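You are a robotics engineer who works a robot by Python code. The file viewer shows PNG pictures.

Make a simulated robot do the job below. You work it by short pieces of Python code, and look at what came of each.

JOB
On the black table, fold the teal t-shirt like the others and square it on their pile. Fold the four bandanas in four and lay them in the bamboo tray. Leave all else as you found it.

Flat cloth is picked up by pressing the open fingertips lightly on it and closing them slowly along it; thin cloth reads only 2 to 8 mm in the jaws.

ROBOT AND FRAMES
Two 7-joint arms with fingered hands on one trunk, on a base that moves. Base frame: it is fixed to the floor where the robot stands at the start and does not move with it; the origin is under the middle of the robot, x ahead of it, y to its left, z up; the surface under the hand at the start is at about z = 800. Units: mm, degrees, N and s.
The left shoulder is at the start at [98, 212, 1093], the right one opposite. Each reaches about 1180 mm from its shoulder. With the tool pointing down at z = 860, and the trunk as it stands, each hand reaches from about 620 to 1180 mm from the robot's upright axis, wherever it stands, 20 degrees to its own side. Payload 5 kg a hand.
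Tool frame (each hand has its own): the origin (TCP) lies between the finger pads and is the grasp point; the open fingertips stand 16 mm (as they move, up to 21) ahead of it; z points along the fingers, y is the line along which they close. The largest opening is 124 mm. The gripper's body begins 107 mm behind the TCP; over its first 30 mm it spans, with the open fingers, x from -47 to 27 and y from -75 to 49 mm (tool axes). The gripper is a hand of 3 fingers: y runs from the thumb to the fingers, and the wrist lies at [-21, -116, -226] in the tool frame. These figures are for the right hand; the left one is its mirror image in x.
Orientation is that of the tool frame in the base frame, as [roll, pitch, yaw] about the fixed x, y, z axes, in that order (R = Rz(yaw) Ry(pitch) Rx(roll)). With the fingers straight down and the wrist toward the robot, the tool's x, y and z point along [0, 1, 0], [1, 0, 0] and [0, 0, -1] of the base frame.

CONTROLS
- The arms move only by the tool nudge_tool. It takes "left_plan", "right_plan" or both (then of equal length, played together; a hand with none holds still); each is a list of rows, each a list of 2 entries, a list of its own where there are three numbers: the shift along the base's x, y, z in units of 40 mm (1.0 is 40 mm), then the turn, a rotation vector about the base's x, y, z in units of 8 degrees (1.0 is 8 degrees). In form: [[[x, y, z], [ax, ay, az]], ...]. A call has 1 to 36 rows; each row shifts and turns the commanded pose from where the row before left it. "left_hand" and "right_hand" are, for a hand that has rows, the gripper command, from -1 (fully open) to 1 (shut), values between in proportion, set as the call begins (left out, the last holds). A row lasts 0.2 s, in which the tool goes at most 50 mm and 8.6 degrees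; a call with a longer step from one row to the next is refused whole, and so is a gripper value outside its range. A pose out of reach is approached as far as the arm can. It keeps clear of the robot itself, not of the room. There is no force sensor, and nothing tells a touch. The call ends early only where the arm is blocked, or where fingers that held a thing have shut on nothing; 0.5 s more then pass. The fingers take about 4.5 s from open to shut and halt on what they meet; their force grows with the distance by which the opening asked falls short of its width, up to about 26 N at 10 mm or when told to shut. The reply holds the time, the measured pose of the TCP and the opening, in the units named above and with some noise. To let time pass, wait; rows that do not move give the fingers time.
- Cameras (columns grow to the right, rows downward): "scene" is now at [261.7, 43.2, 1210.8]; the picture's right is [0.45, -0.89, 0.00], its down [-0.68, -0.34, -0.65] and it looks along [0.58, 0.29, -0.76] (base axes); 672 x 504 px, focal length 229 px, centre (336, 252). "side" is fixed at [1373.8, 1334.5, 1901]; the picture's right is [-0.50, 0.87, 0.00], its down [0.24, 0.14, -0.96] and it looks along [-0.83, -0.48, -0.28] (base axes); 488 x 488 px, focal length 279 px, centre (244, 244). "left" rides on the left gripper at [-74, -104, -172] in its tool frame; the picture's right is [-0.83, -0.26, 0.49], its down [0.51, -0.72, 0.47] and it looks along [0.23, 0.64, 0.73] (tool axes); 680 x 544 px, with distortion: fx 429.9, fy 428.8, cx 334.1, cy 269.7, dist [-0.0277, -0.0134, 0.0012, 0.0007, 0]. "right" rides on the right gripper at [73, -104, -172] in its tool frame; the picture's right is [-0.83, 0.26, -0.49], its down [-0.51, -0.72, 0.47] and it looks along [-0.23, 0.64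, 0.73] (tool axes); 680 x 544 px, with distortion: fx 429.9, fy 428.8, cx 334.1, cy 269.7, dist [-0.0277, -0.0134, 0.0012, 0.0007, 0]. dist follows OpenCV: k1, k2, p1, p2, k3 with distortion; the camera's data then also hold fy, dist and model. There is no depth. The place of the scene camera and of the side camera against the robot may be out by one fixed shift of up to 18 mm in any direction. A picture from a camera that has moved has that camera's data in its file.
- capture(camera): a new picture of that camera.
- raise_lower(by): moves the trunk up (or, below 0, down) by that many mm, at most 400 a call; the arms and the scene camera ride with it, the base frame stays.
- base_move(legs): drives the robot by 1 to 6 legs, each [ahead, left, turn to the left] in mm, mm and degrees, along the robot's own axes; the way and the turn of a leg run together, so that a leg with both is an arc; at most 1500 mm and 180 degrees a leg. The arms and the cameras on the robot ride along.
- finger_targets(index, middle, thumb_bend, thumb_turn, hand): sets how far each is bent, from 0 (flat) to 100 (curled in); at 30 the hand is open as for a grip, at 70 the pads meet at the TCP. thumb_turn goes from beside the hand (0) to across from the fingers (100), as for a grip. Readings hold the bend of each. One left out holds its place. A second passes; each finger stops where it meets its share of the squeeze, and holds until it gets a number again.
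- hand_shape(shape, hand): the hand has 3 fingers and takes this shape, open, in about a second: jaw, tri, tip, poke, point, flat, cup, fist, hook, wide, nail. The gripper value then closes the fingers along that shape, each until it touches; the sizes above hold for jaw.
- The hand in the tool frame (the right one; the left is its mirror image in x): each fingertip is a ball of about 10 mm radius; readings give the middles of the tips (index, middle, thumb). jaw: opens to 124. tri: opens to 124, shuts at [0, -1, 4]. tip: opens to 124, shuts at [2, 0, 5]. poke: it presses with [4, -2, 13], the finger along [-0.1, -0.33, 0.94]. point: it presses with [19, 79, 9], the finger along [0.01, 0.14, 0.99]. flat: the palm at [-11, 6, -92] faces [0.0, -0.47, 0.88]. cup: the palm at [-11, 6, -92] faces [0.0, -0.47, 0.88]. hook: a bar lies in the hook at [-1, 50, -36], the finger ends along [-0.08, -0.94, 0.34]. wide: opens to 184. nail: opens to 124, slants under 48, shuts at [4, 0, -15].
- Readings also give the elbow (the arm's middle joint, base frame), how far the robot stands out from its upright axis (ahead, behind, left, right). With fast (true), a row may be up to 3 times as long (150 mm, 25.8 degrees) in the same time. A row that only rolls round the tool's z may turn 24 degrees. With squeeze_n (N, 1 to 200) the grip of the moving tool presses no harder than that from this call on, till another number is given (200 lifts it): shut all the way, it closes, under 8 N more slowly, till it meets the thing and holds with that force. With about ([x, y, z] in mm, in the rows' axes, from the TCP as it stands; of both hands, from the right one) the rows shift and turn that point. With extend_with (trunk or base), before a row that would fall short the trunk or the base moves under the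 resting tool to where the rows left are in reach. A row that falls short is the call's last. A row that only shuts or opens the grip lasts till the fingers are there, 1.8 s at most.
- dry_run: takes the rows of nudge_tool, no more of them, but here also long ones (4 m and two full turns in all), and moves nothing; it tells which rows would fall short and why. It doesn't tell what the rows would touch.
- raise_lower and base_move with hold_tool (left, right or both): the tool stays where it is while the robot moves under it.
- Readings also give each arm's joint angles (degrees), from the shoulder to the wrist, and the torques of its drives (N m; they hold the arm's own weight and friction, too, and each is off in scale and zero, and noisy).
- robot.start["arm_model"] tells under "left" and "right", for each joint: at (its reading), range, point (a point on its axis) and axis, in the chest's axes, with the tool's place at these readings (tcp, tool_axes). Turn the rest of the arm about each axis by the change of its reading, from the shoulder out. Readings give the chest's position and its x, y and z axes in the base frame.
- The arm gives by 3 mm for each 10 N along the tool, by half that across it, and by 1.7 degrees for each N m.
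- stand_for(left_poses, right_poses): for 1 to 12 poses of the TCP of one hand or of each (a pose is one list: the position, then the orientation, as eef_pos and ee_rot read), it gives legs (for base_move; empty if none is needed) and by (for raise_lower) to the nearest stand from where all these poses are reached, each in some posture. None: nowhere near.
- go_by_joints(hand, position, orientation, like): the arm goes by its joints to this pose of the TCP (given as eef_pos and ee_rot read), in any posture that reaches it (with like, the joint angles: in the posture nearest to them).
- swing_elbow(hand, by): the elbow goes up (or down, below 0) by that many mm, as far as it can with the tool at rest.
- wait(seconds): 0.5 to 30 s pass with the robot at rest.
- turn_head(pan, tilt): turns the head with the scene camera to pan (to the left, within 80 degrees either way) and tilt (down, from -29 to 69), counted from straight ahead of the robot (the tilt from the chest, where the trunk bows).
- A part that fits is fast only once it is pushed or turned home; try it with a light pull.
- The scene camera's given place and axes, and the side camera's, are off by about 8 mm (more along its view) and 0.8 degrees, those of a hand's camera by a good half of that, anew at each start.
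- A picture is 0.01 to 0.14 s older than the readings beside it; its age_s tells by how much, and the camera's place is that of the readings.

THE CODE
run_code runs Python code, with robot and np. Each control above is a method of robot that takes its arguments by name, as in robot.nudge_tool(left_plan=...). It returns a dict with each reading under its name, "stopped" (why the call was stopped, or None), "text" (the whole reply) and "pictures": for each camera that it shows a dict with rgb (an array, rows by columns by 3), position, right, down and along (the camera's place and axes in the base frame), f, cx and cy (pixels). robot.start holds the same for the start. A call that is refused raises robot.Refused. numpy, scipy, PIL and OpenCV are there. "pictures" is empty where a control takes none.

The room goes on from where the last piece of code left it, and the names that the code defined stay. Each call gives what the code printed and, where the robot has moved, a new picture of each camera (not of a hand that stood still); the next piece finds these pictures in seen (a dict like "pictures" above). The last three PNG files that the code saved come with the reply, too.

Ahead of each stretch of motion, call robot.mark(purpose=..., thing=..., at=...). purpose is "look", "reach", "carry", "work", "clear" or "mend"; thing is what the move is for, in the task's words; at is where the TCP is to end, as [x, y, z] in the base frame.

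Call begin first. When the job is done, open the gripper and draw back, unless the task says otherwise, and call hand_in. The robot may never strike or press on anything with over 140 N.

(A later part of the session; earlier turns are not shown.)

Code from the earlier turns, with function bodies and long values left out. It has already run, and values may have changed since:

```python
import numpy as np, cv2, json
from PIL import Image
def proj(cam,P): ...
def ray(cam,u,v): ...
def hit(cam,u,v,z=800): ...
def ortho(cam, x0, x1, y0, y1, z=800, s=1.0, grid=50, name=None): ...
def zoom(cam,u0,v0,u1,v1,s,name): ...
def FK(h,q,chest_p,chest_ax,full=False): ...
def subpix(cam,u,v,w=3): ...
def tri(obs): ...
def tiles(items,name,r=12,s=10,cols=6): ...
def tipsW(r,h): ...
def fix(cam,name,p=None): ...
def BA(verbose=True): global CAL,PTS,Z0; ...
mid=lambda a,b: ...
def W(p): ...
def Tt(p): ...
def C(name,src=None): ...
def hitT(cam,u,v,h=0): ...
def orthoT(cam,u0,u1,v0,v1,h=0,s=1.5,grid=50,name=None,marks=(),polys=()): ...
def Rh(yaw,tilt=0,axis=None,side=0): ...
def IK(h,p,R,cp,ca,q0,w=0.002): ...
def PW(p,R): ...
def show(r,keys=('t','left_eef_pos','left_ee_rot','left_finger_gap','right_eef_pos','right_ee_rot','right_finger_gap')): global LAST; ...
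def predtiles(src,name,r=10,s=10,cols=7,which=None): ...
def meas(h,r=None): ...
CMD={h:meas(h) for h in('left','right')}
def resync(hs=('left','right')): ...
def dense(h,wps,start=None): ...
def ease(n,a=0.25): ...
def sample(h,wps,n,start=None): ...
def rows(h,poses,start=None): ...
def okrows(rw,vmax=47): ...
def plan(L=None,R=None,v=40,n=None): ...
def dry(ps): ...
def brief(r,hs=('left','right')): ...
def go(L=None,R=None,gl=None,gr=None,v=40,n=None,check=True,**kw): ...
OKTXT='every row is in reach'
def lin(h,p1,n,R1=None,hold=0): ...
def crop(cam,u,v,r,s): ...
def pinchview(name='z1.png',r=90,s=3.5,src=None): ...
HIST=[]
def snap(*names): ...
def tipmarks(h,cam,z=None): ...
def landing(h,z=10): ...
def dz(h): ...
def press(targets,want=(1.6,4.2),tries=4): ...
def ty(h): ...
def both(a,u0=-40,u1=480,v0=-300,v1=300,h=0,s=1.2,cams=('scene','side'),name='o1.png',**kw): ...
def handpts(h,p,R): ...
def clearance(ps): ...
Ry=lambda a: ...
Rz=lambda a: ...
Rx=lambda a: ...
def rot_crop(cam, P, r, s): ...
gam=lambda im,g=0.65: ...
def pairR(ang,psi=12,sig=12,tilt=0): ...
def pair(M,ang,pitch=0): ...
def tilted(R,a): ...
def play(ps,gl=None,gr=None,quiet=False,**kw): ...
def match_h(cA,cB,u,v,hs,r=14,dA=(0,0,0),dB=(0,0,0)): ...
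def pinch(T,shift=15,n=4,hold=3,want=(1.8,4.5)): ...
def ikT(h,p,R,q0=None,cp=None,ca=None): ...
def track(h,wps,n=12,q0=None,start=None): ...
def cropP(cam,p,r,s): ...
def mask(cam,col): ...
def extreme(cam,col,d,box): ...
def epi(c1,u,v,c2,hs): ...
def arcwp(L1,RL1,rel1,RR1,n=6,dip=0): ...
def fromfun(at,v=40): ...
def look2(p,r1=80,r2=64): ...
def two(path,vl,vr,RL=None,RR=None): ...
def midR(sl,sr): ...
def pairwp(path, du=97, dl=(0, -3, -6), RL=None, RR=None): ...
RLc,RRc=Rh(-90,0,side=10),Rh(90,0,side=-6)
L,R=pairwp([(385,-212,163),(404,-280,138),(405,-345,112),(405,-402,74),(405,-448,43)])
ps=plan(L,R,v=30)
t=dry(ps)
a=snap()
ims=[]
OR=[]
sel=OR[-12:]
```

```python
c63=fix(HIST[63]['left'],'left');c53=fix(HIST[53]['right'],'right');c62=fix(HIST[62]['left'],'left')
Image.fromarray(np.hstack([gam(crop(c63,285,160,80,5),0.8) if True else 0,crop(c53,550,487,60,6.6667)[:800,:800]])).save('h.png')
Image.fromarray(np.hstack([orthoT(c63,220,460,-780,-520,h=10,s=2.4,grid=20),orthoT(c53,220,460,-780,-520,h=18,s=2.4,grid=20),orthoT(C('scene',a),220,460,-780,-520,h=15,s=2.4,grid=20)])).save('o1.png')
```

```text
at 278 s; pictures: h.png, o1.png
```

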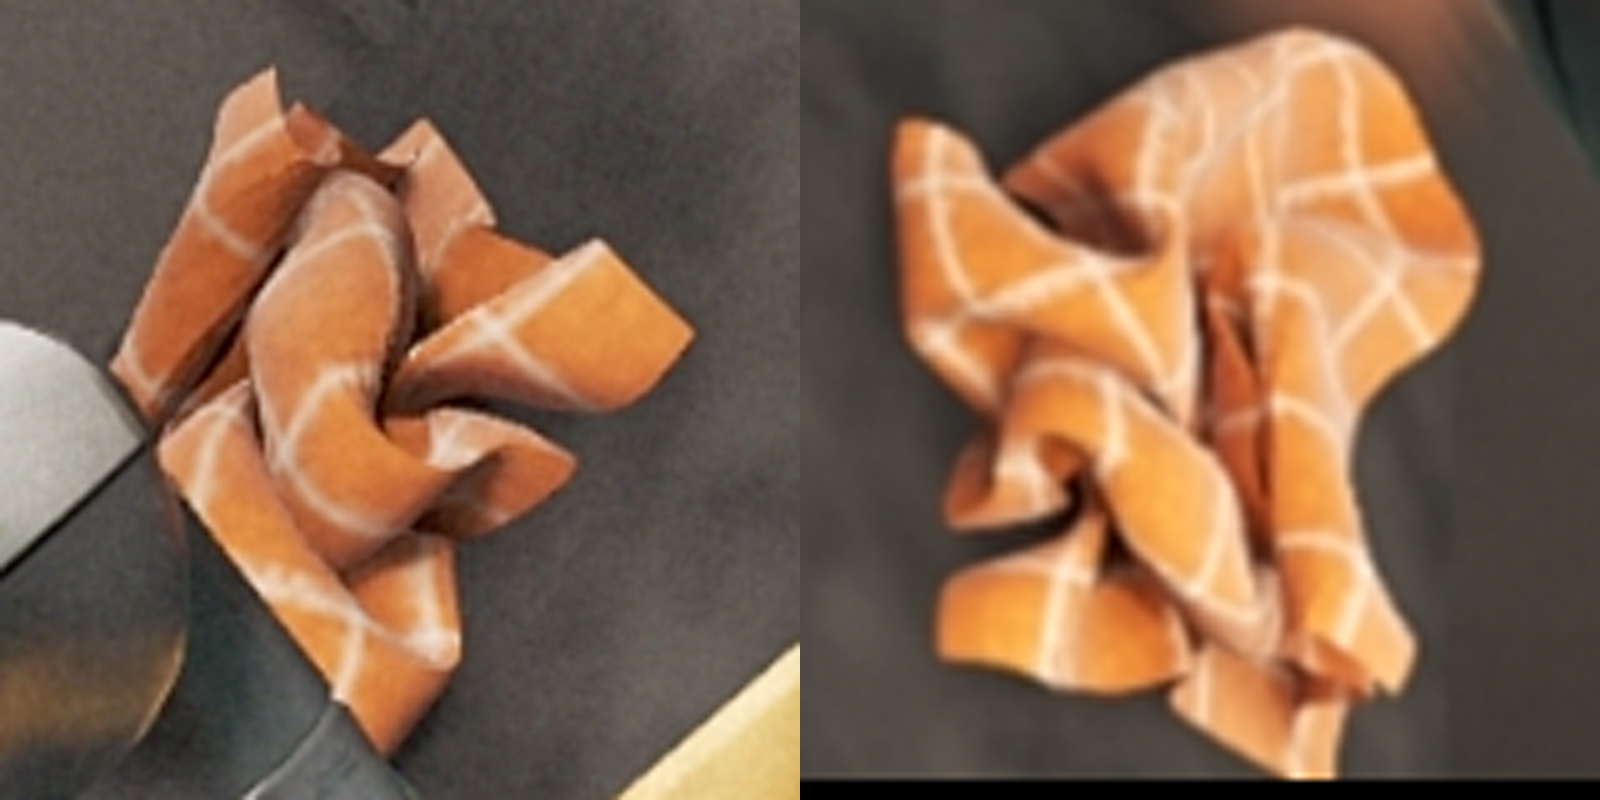

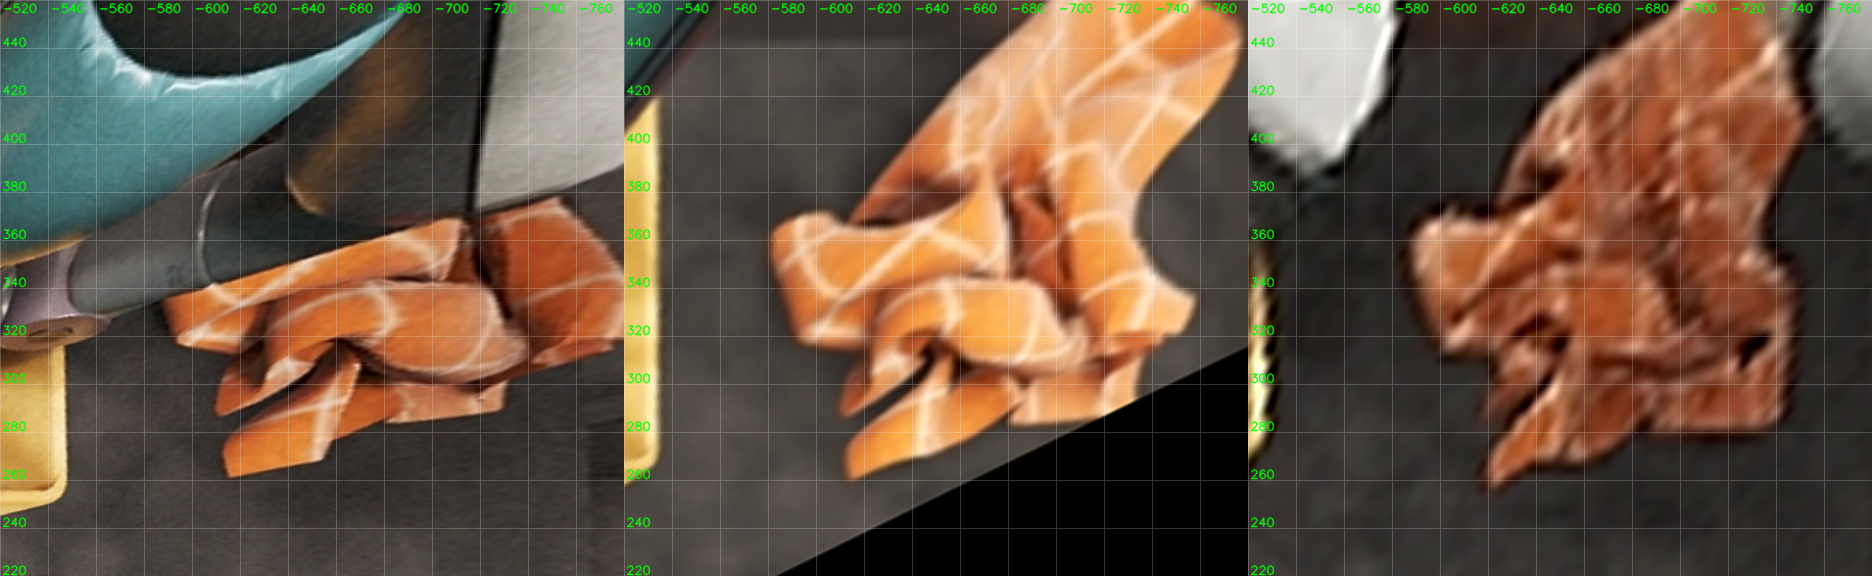

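```python
robot.mark(purpose='clear',thing='purple bandana in the tray',at=list(W(np.array([400,-465,110.]))))
pl,pr=CMD['left'][0],CMD['right'][0]
ps={'left':lin('left',pl,1,hold=2),'right':lin('right',pr,1,hold=2)}
p2=plan([(pl+[0,-10,4],None),(pl+[0,-16,25],None),(pl+[-4,-16,70],None)],[(pr+[0,-10,4],None),(pr+[0,-16,25],None),(pr+[-2,-18,70],None)],v=24)
for h in ps: ps[h]+=p2[h]
r=play(ps,0.68,0.68,quiet=True)
L=[(np.array([270,-420,165.]),Rh(-85,0,side=8)),(np.array([215,-300,175.]),Rh(-70))]
R=[(np.array([365,-540,150.]),Rh(75,0,side=-4)),(np.array([275,-670,135.]),Rh(40))]
ps=plan(L,R,v=40);print(len(ps['left']),clearance(ps));assert min(clearance(ps))>10
t=dry(ps);assert t.lower().startswith(OKTXT),t
robot.mark(purpose='reach',thing='orange bandana',at=list(W(np.array([275,-640,30.]))))
r=play(ps)
a=snap()
Image.fromarray(np.hstack([orthoT(C('scene',a),220,500,-540,-240,h=18,s=2),orthoT(C('left',a),220,500,-540,-240,h=14,s=2)])).save('o1.png')
i1,o1=cropP(C('right',a),[320,-650,15],150,2.6);print(o1)
Image.fromarray(i1).save('h.png')
```

```text
9 [22, 24, 29, 50, 88, 133, 186, 231, 251]
t282.8 left T [ 214.6 -299.9  175.2] dev [-0.4  0.1  0.2] [-0.1 -0.  -0.2] gap 21.1 bend [64.0, 64.0, 63.0, 100.0] tips [[212.3, -320.4, 170.5], [235.2, -313.0, 170.2], [207.2, -279.7, 172.2]] q [107, 24, -100, 96, 85, -42, 3] elb [ 31. 219. 487.]
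t282.8 right T [ 274.5 -668.9  135.4] dev [-0.5  1.1  0.4] [-0.  -0.3 -0.3] gap 23.1 bend [64.0, 64.0, 62.0, 100.0] tips [[285.4, -649.5, 132.7], [299.7, -667.4, 131.0], [258.0, -683.0, 131.7]] q [71, 68, -56, 81, 98, -55, -37] elb [-241. -800.  399.]
(142, 212)
at 283 s; pictures: scene, right, left, side, o1.png, h.png
```

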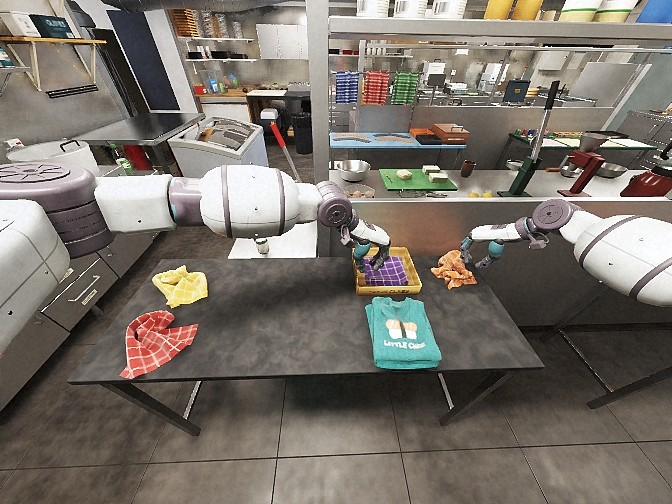

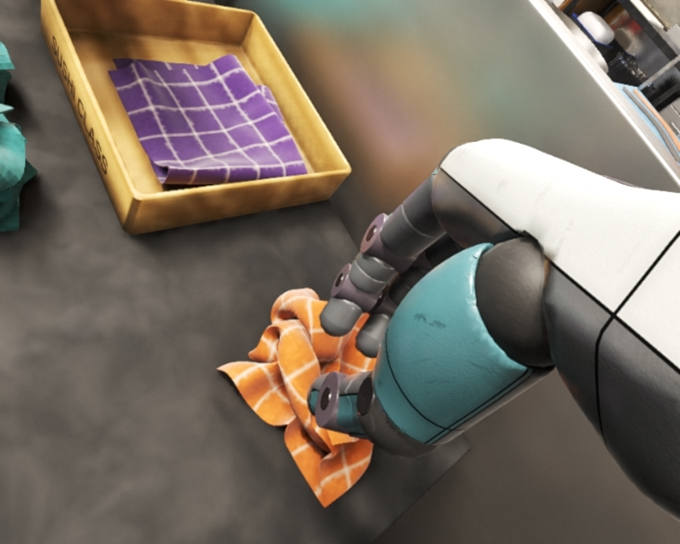

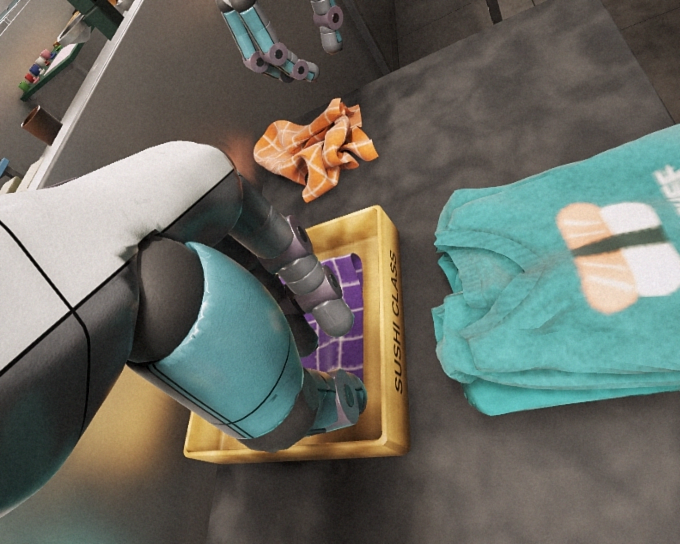

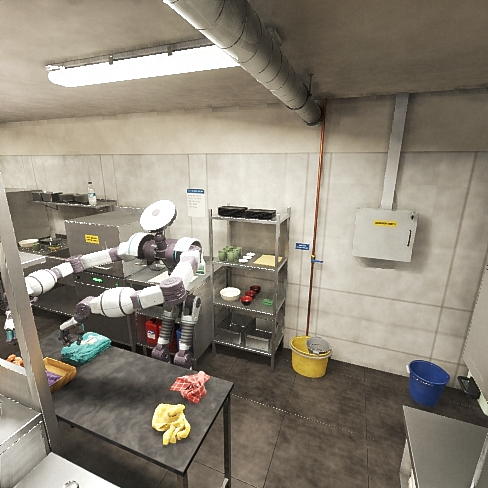

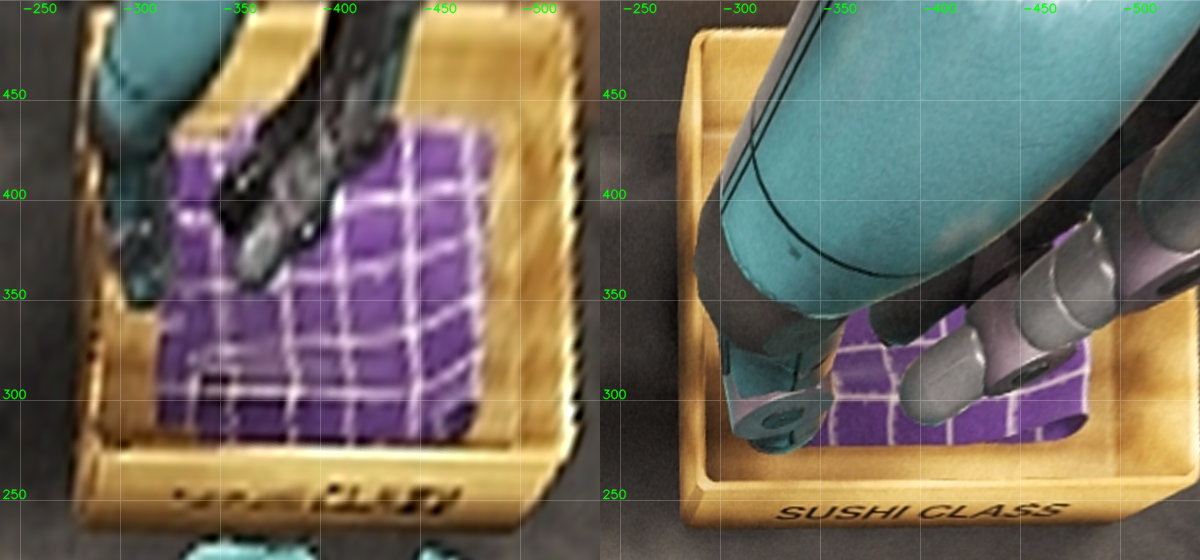

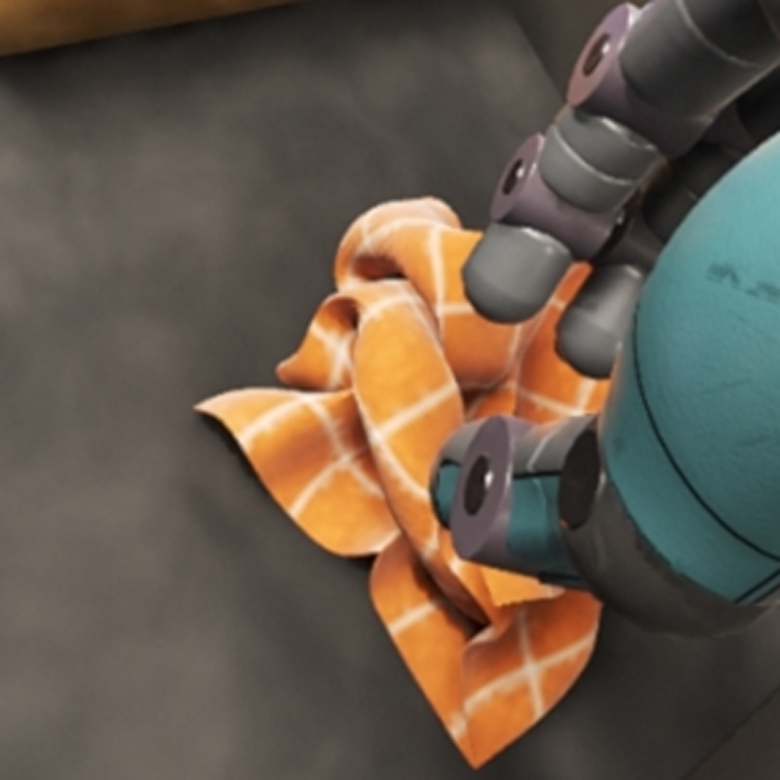

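```python
cr=C('right',a);cl=C('left',a)
Image.fromarray(np.hstack([crop(cr,310,440,80,5),crop(cl,335,140,50,8)])).save('h.png')
Image.fromarray(np.hstack([orthoT(cr,230,400,-780,-580,h=8,s=4,grid=20),orthoT(cl,230,400,-780,-580,h=0,s=4,grid=20)])).save('o1.png')
```

```text
at 283 s; pictures: h.png, o1.png
```

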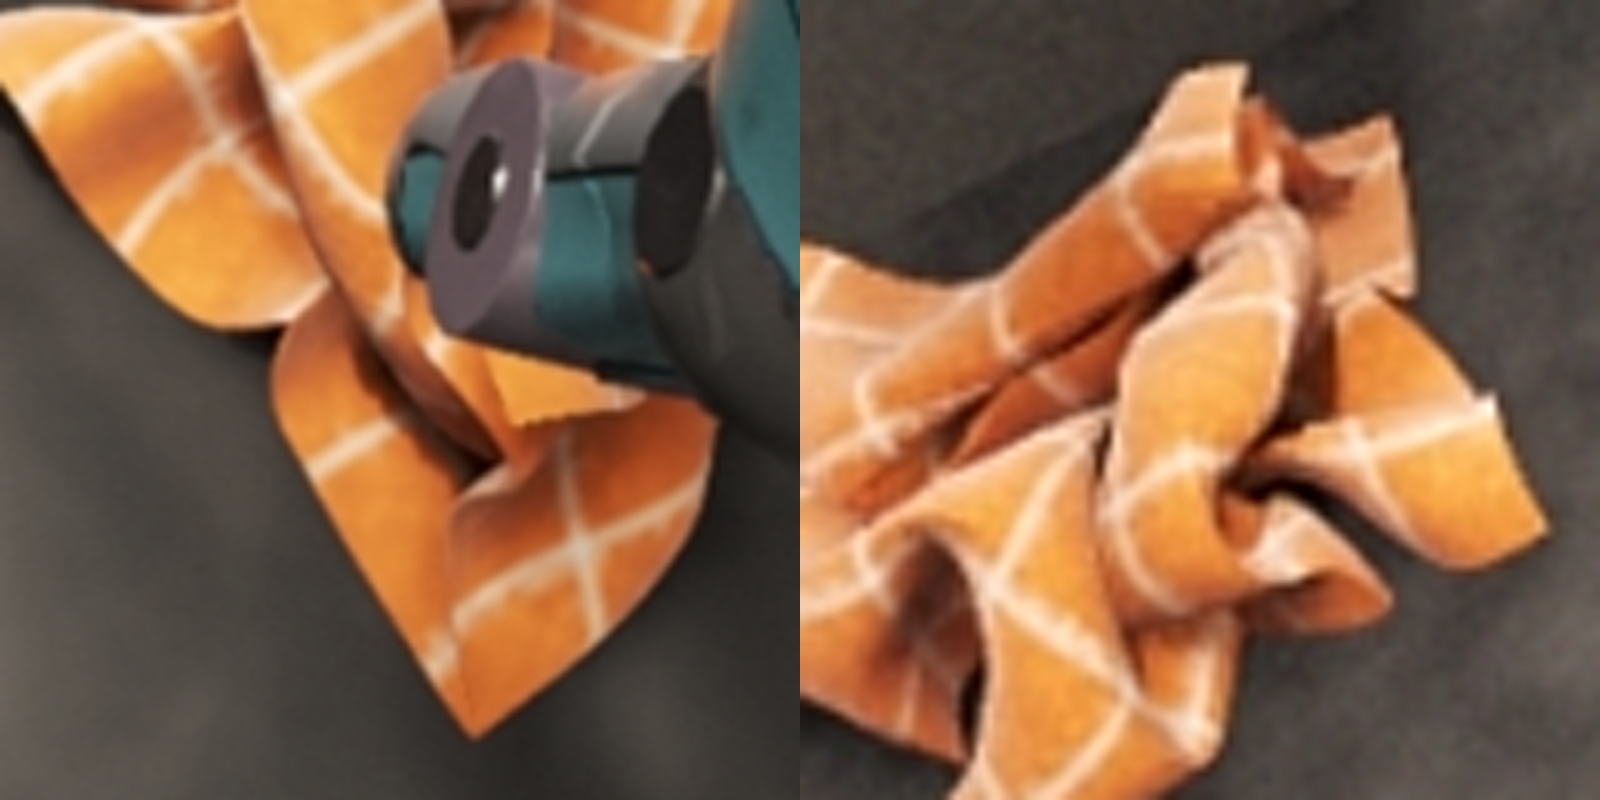

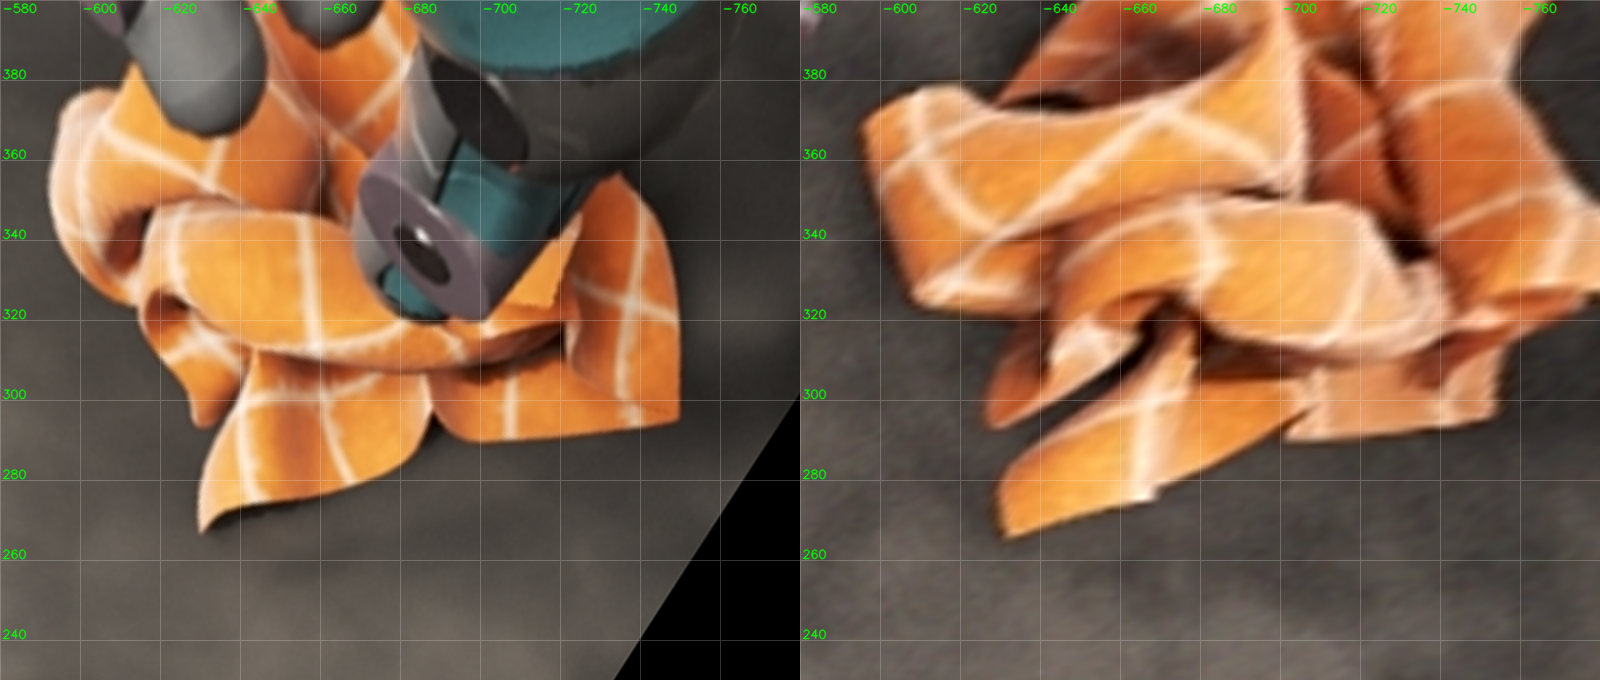

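```python
def T2(c1,p1,c2,p2):
    X,e=tri([(c1,*p1),(c2,*p2)]);return Tt(X).round(0),np.round(e,1).tolist()
print('L tip',T2(cr,(218,368.5),cl,(378.6,156.6)))
print('L ridge near',T2(cr,(235.6,382),cl,(371.5,139.4)))
print('L ridge cross',T2(cr,(260,366),cl,(355,145)))
print('R tip',T2(cr,(325,508),cl,(359,104.6)))
for p in[(349.5,487.5),(371,455),(372,440),(333,444),(320,462)]:
    print(p,[(h,(np.array(q)-[285,90])*8+[800,0],P) for h,q,P in epi(cr,*p,cl,(10,20,30,40,50))])
Image.fromarray(np.hstack([crop(c63,275,115,35,11.4)[:798,:798],crop(cl,345,112,30,13.3)[:798,:798]])).save('h.png')
```

```text
L tip (array([ 267., -630.,    1.]), [2.9, 2.9])
L ridge near (array([ 269., -646.,   18.]), [2.4, 2.4])
L ridge cross (array([ 290., -643.,   21.]), [1.8, 1.8])
R tip (array([ 297., -752.,   -0.]), [2.2, 2.2])
(349.5, 487.5) [(10, array([1248.,  136.]), [319.0, -749.0, 10.0]), (20, array([1248.,   88.]), [313.0, -747.0, 20.0]), (30, array([1248.,   40.]), [307.0, -744.0, 30.0]), (40, array([1248.,   -8.]), [302.0, -742.0, 40.0]), (50, array([1248.,  -64.]), [296.0, -739.0, 50.0])]
(371, 455) [(10, array([1096.,  232.]), [349.0, -740.0, 10.0]), (20, array([1104.,  184.]), [342.0, -738.0, 20.0]), (30, array([1104.,  136.]), [335.0, -736.0, 30.0]), (40, array([1112.,   80.]), [328.0, -734.0, 40.0]), (50, array([1112.,   32.]), [322.0, -731.0, 50.0])]
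(372, 440) [(10, array([1064.,  280.]), [356.0, -731.0, 10.0]), (20, array([1064.,  232.]), [349.0, -730.0, 20.0]), (30, array([1072.,  176.]), [342.0, -728.0, 30.0]), (40, array([1072.,  128.]), [335.0, -726.0, 40.0]), (50, array([1080.,   72.]), [328.0, -724.0, 50.0])]
(333, 444) [(10, array([1216.,  256.]), [323.0, -717.0, 10.0]), (20, array([1216.,  208.]), [317.0, -716.0, 20.0]), (30, array([1216.,  160.]), [311.0, -715.0, 30.0]), (40, array([1224.,  104.]), [305.0, -713.0, 40.0]), (50, array([1224.,   48.]), [299.0, -712.0, 50.0])]
(320, 462) [(10, array([1304.,  200.]), [307.0, -723.0, 10.0]), (20, array([1296.,  152.]), [301.0, -721.0, 20.0]), (30, array([1296.,  104.]), [296.0, -720.0, 30.0]), (40, array([1296.,   56.]), [291.0, -718.0, 40.0]), (50, array([1296.,    0.]), [285.0, -716.0, 50.0])]
at 283 s; pictures: h.png
```

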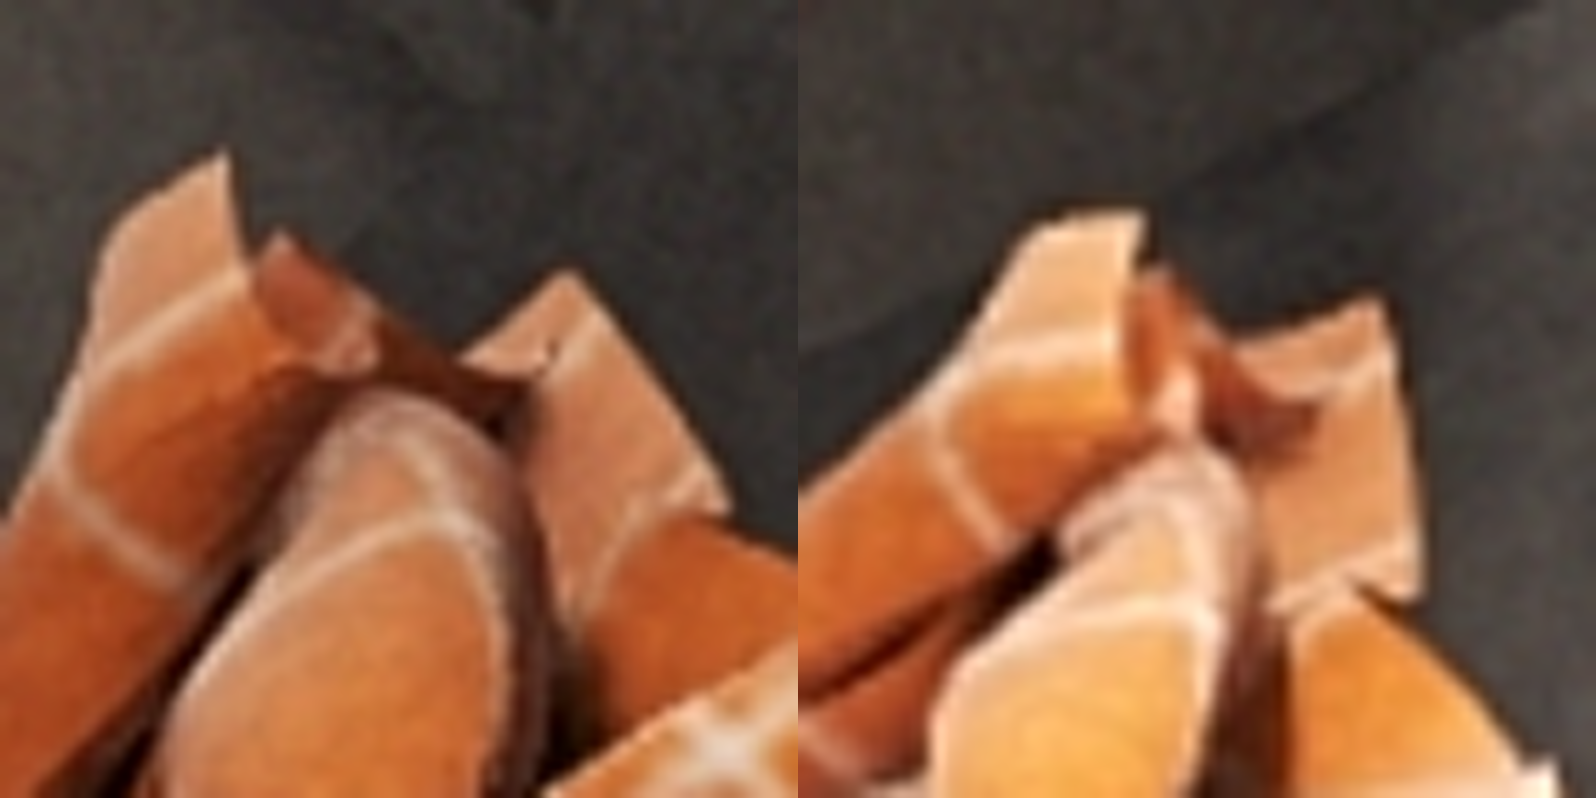

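```python
Ro=Rh(97,1)
ps=plan(None,[(np.array([275,-650,85.]),Rh(85,1)),(np.array([277,-644,52.]),Ro)],v=30)
t=dry(ps);assert t.lower().startswith(OKTXT),t
r=play(ps,None,0.52)
a=snap('left','right');cr2=C('right',a)
Image.fromarray(np.hstack([crop(cr2,320,390,110,3.5),crop(C('left',a),350,130,55,7)])).save('h.png')
orthoT(cr2,230,380,-720,-570,h=6,s=4.5,grid=20,marks=landing('right'),name='o1.png');
```

```text
t284.9 right T [ 276.4 -643.5   52.2] dev [-0.6  0.5  0.2] [ 0.3  0.2 -0.1] gap 31.2 bend [61.0, 61.0, 60.0, 100.0] tips [[265.7, -620.5, 48.3], [288.6, -616.9, 47.9], [279.8, -669.8, 48.1]] q [77, 49, -57, 51, 107, -90, -102] elb [-122. -708.  346.]
at 285 s; pictures: scene, right, side, h.png, o1.png
```

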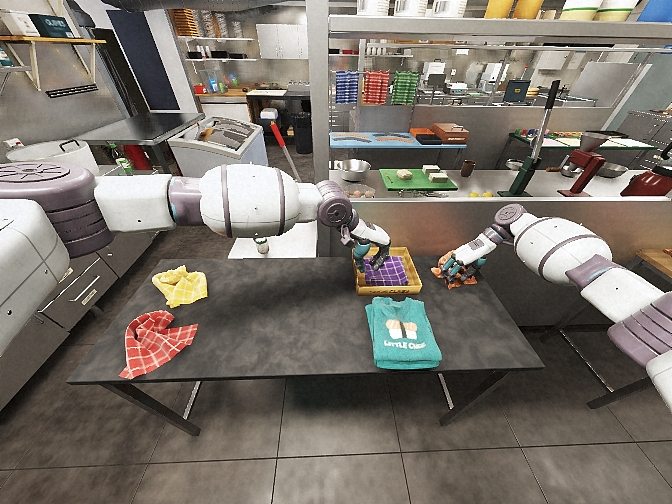

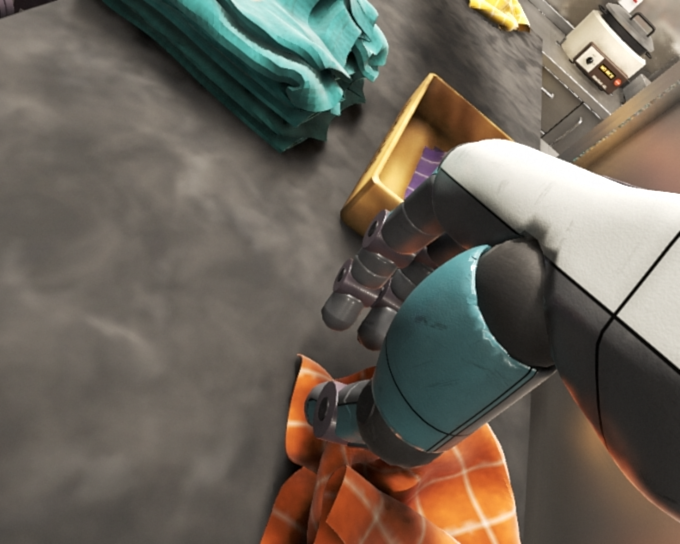

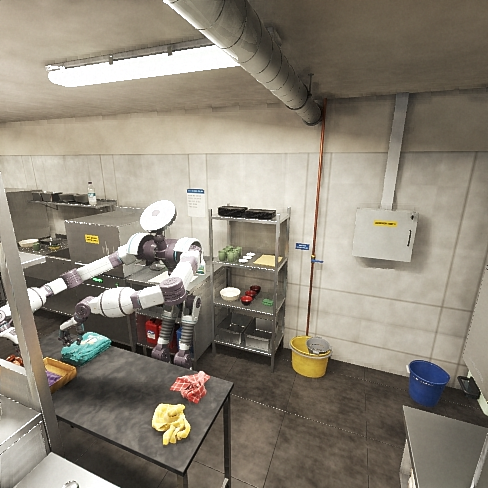

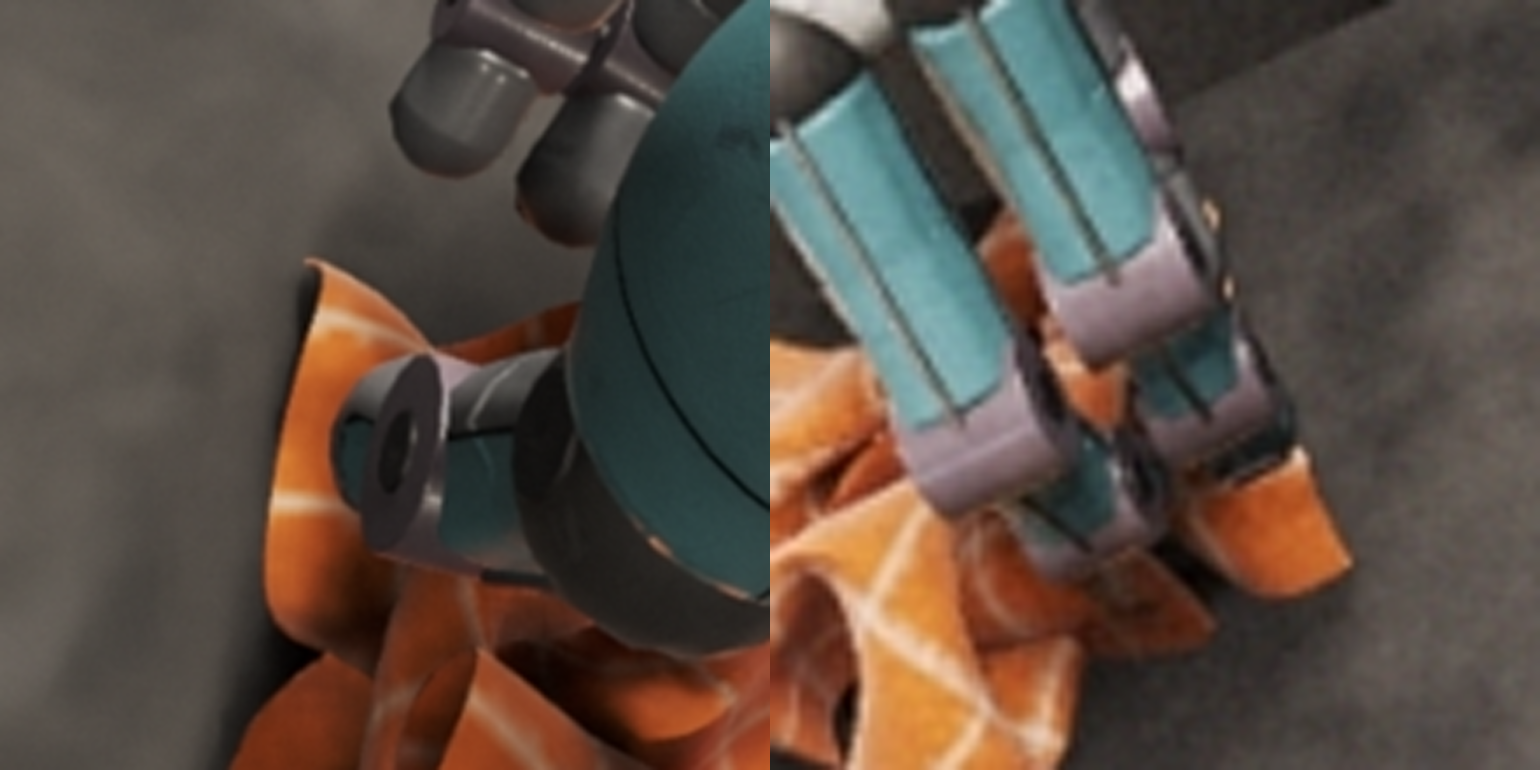

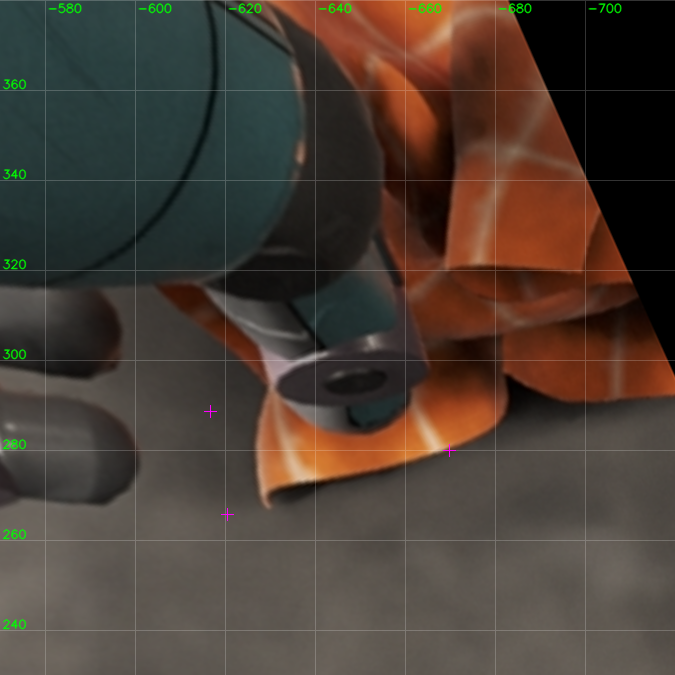

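```python
Ro=Rh(104,1)
r=pinch({'right':(np.array([280.5,-643,16.]),Ro,0)},shift=0,n=1,hold=2,want=(1.2,4.5))
robot.mark(purpose='carry',thing='orange bandana by its corner',at=list(W(np.array([190,-130,335.]))))
r=go(None,[(np.array([272,-638,50.]),None),(np.array([255,-632,105.]),Rh(95))],v=22)
a=snap('left','right','scene')
Image.fromarray(np.hstack([crop(a['right'],330,400,130,3),crop(a['left'],350,120,78,5)])).save('h.png')
```

```text
{'right': (np.float64(16.0), np.float64(1.5))}
t286.9 right T [ 280.5 -642.7   17.5] dev [0.  0.3 1.5] [-0.1  0.1 -0.2] gap 29.3 bend [61.0, 61.0, 61.0, 100.0] tips [[267.2, -621.2, 13.4], [289.4, -614.8, 13.1], [286.2, -666.8, 13.6]] q [78, 44, -58, 42, 104, -93, -112] elb [ -96. -678.  336.]
t289.7 right T [ 280.3 -642.4   18.2] dev [-0.2  0.6  2.2] [ 0.1  0.1 -0.3] gap 0.0 bend [70.0, 71.0, 70.0, 100.0] tips [[273.2, -638.0, 13.4], [294.0, -634.9, 12.2], [284.0, -649.6, 13.9]] q [78, 44, -58, 42, 104, -93, -112] elb [ -96. -678.  336.]
t291.5 right T [ 255.  -631.5  105. ] dev [0.  0.5 0. ] [0.  0.  0.1] gap 0.0 bend [70.0, 71.0, 70.0, 100.0] tips [[245.8, -626.4, 98.5], [268.8, -625.9, 99.6], [256.3, -638.8, 101.4]] q [76, 55, -56, 64, 108, -88, -92] elb [-155. -742.  364.]
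at 292 s; pictures: scene, right, side, h.png
```

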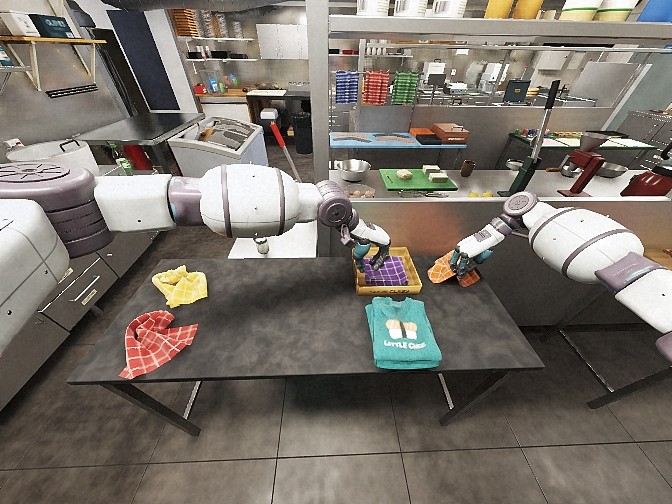

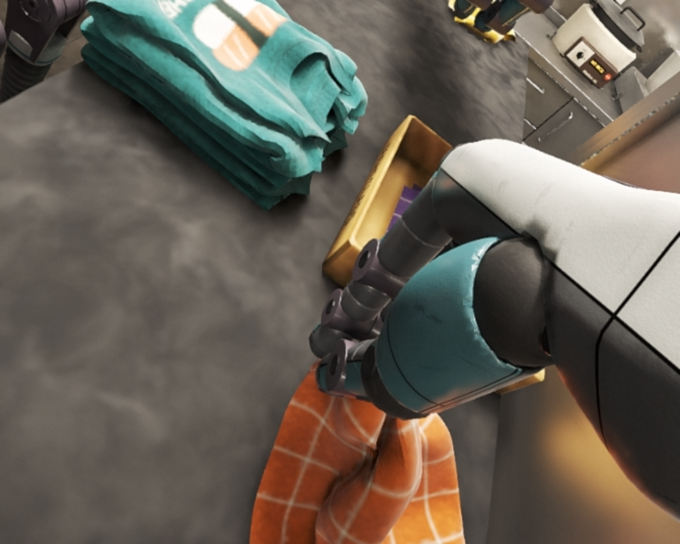

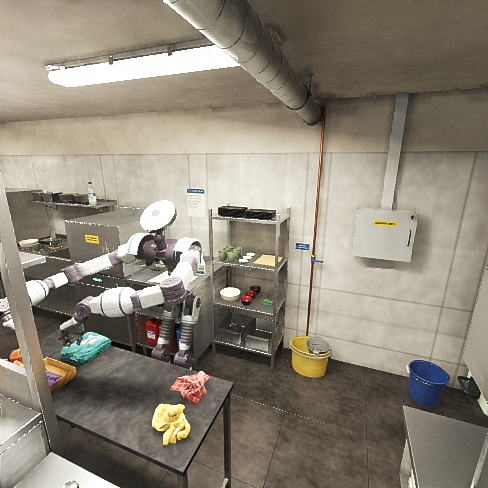

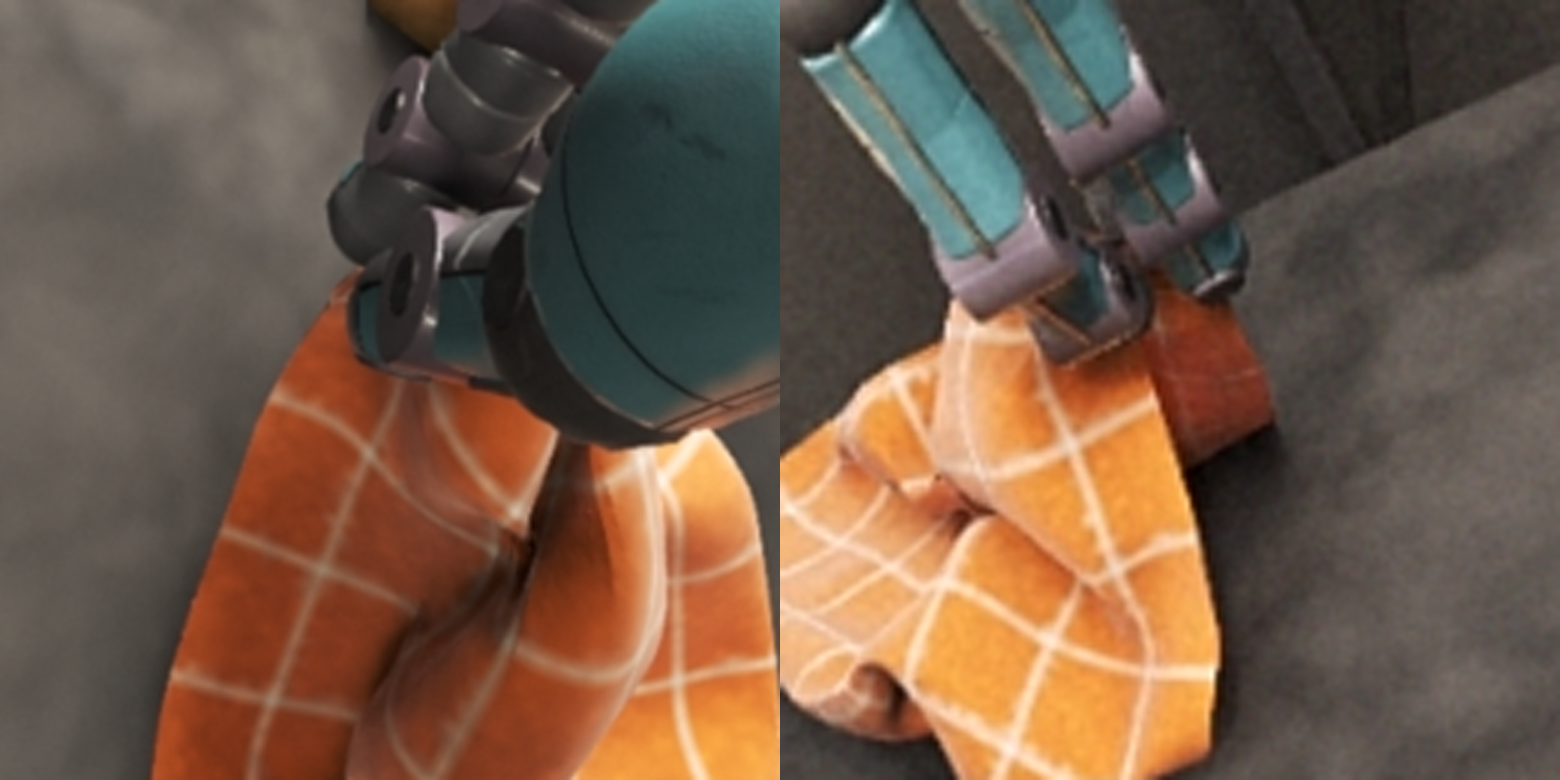

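```python
R=[(np.array([255,-635,300.]),Rh(80)),(np.array([240,-600,440.]),Rh(65)),(np.array([220,-430,462.]),Rh(45)),(np.array([190,-240,450.]),Rh(25)),(np.array([165,-160,390.]),Rh(12)),(np.array([160,-150,345.]),Rh(10))]
L=[(np.array([190,-150,175.]),Rh(-45,0,side=-10)),(np.array([150,10,150.]),Rh(-15,0,side=-28)),(np.array([130,45,125.]),Rh(5,0,side=-38))]
ps=plan(L,R,v=44);print(len(ps['left']),clearance(ps));assert min(clearance(ps))>10
t=dry(ps);print(t);assert t.lower().startswith(OKTXT),t
print(np.round([np.r_[l[0],r_[0]] for l,r_ in zip(ps['left'],ps['right'])])[::3])
r=play(ps,0.45,None)
a=snap()
Image.fromarray(np.hstack([a['left']['rgb'],a['right']['rgb']])).save('h.png')
print(look2([160,-130,170],80,64))
```

```text
30 [186, 191, 199, 211, 228, 250, 279, 310, 340, 369, 397, 421, 436, 437, 430, 419, 407, 398, 386, 373, 357, 336, 314, 287, 262, 246, 238, 233, 230, 229]
every row is in reach
left fingertips at the last pose, as now bent (base frame): [[585.0, 233.0, 927.0], [582.0, 251.0, 913.0], [545.0, 231.0, 924.0]]
right fingertips at the last pose, as now bent (base frame): [[626.0, 60.0, 1140.0], [631.0, 38.0, 1140.0], [616.0, 46.0, 1142.0]]
[[ 214. -296.  175.  255. -632.  112.]
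 [ 211. -269.  175.  255. -634.  160.]
 [ 203. -219.  175.  255. -635.  251.]
 [ 193. -164.  175.  251. -628.  364.]
 [ 182. -109.  173.  238. -592.  444.]
 [ 169.  -54.  166.  226. -485.  460.]
 [ 156.   -8.  156.  212. -373.  461.]
 [ 146.   20.  146.  196. -268.  453.]
 [ 137.   38.  135.  172. -178.  416.]
 [ 131.   44.  127.  162. -152.  364.]]
t298.4 left T [129.6  45.2 125. ] dev [-0.4  0.2  0. ] [ 0.1 -0.1 -0.3] gap 33.6 bend [59.0, 59.0, 59.0, 100.0] tips [[155.7, 37.0, 126.2], [155.3, 56.1, 111.6], [101.9, 41.0, 122.8]] q [81, 74, -89, 124, 34, -27, 95] elb [-275.  505.  434.]
t298.4 right T [ 160.1 -149.4  345. ] dev [0.1 0.6 0. ] [-0.  -0.3  0.1] gap 0.0 bend [69.0, 71.0, 70.0, 100.0] tips [[165.1, -139.5, 338.9], [166.8, -162.7, 339.6], [152.5, -150.7, 340.8]] q [99, 35, -71, 123, 54, -95, 70] elb [ -10. -614.  452.]
((231, 204), (43, 279))
at 300 s; pictures: scene, right, left, side, h.png, s.png
```

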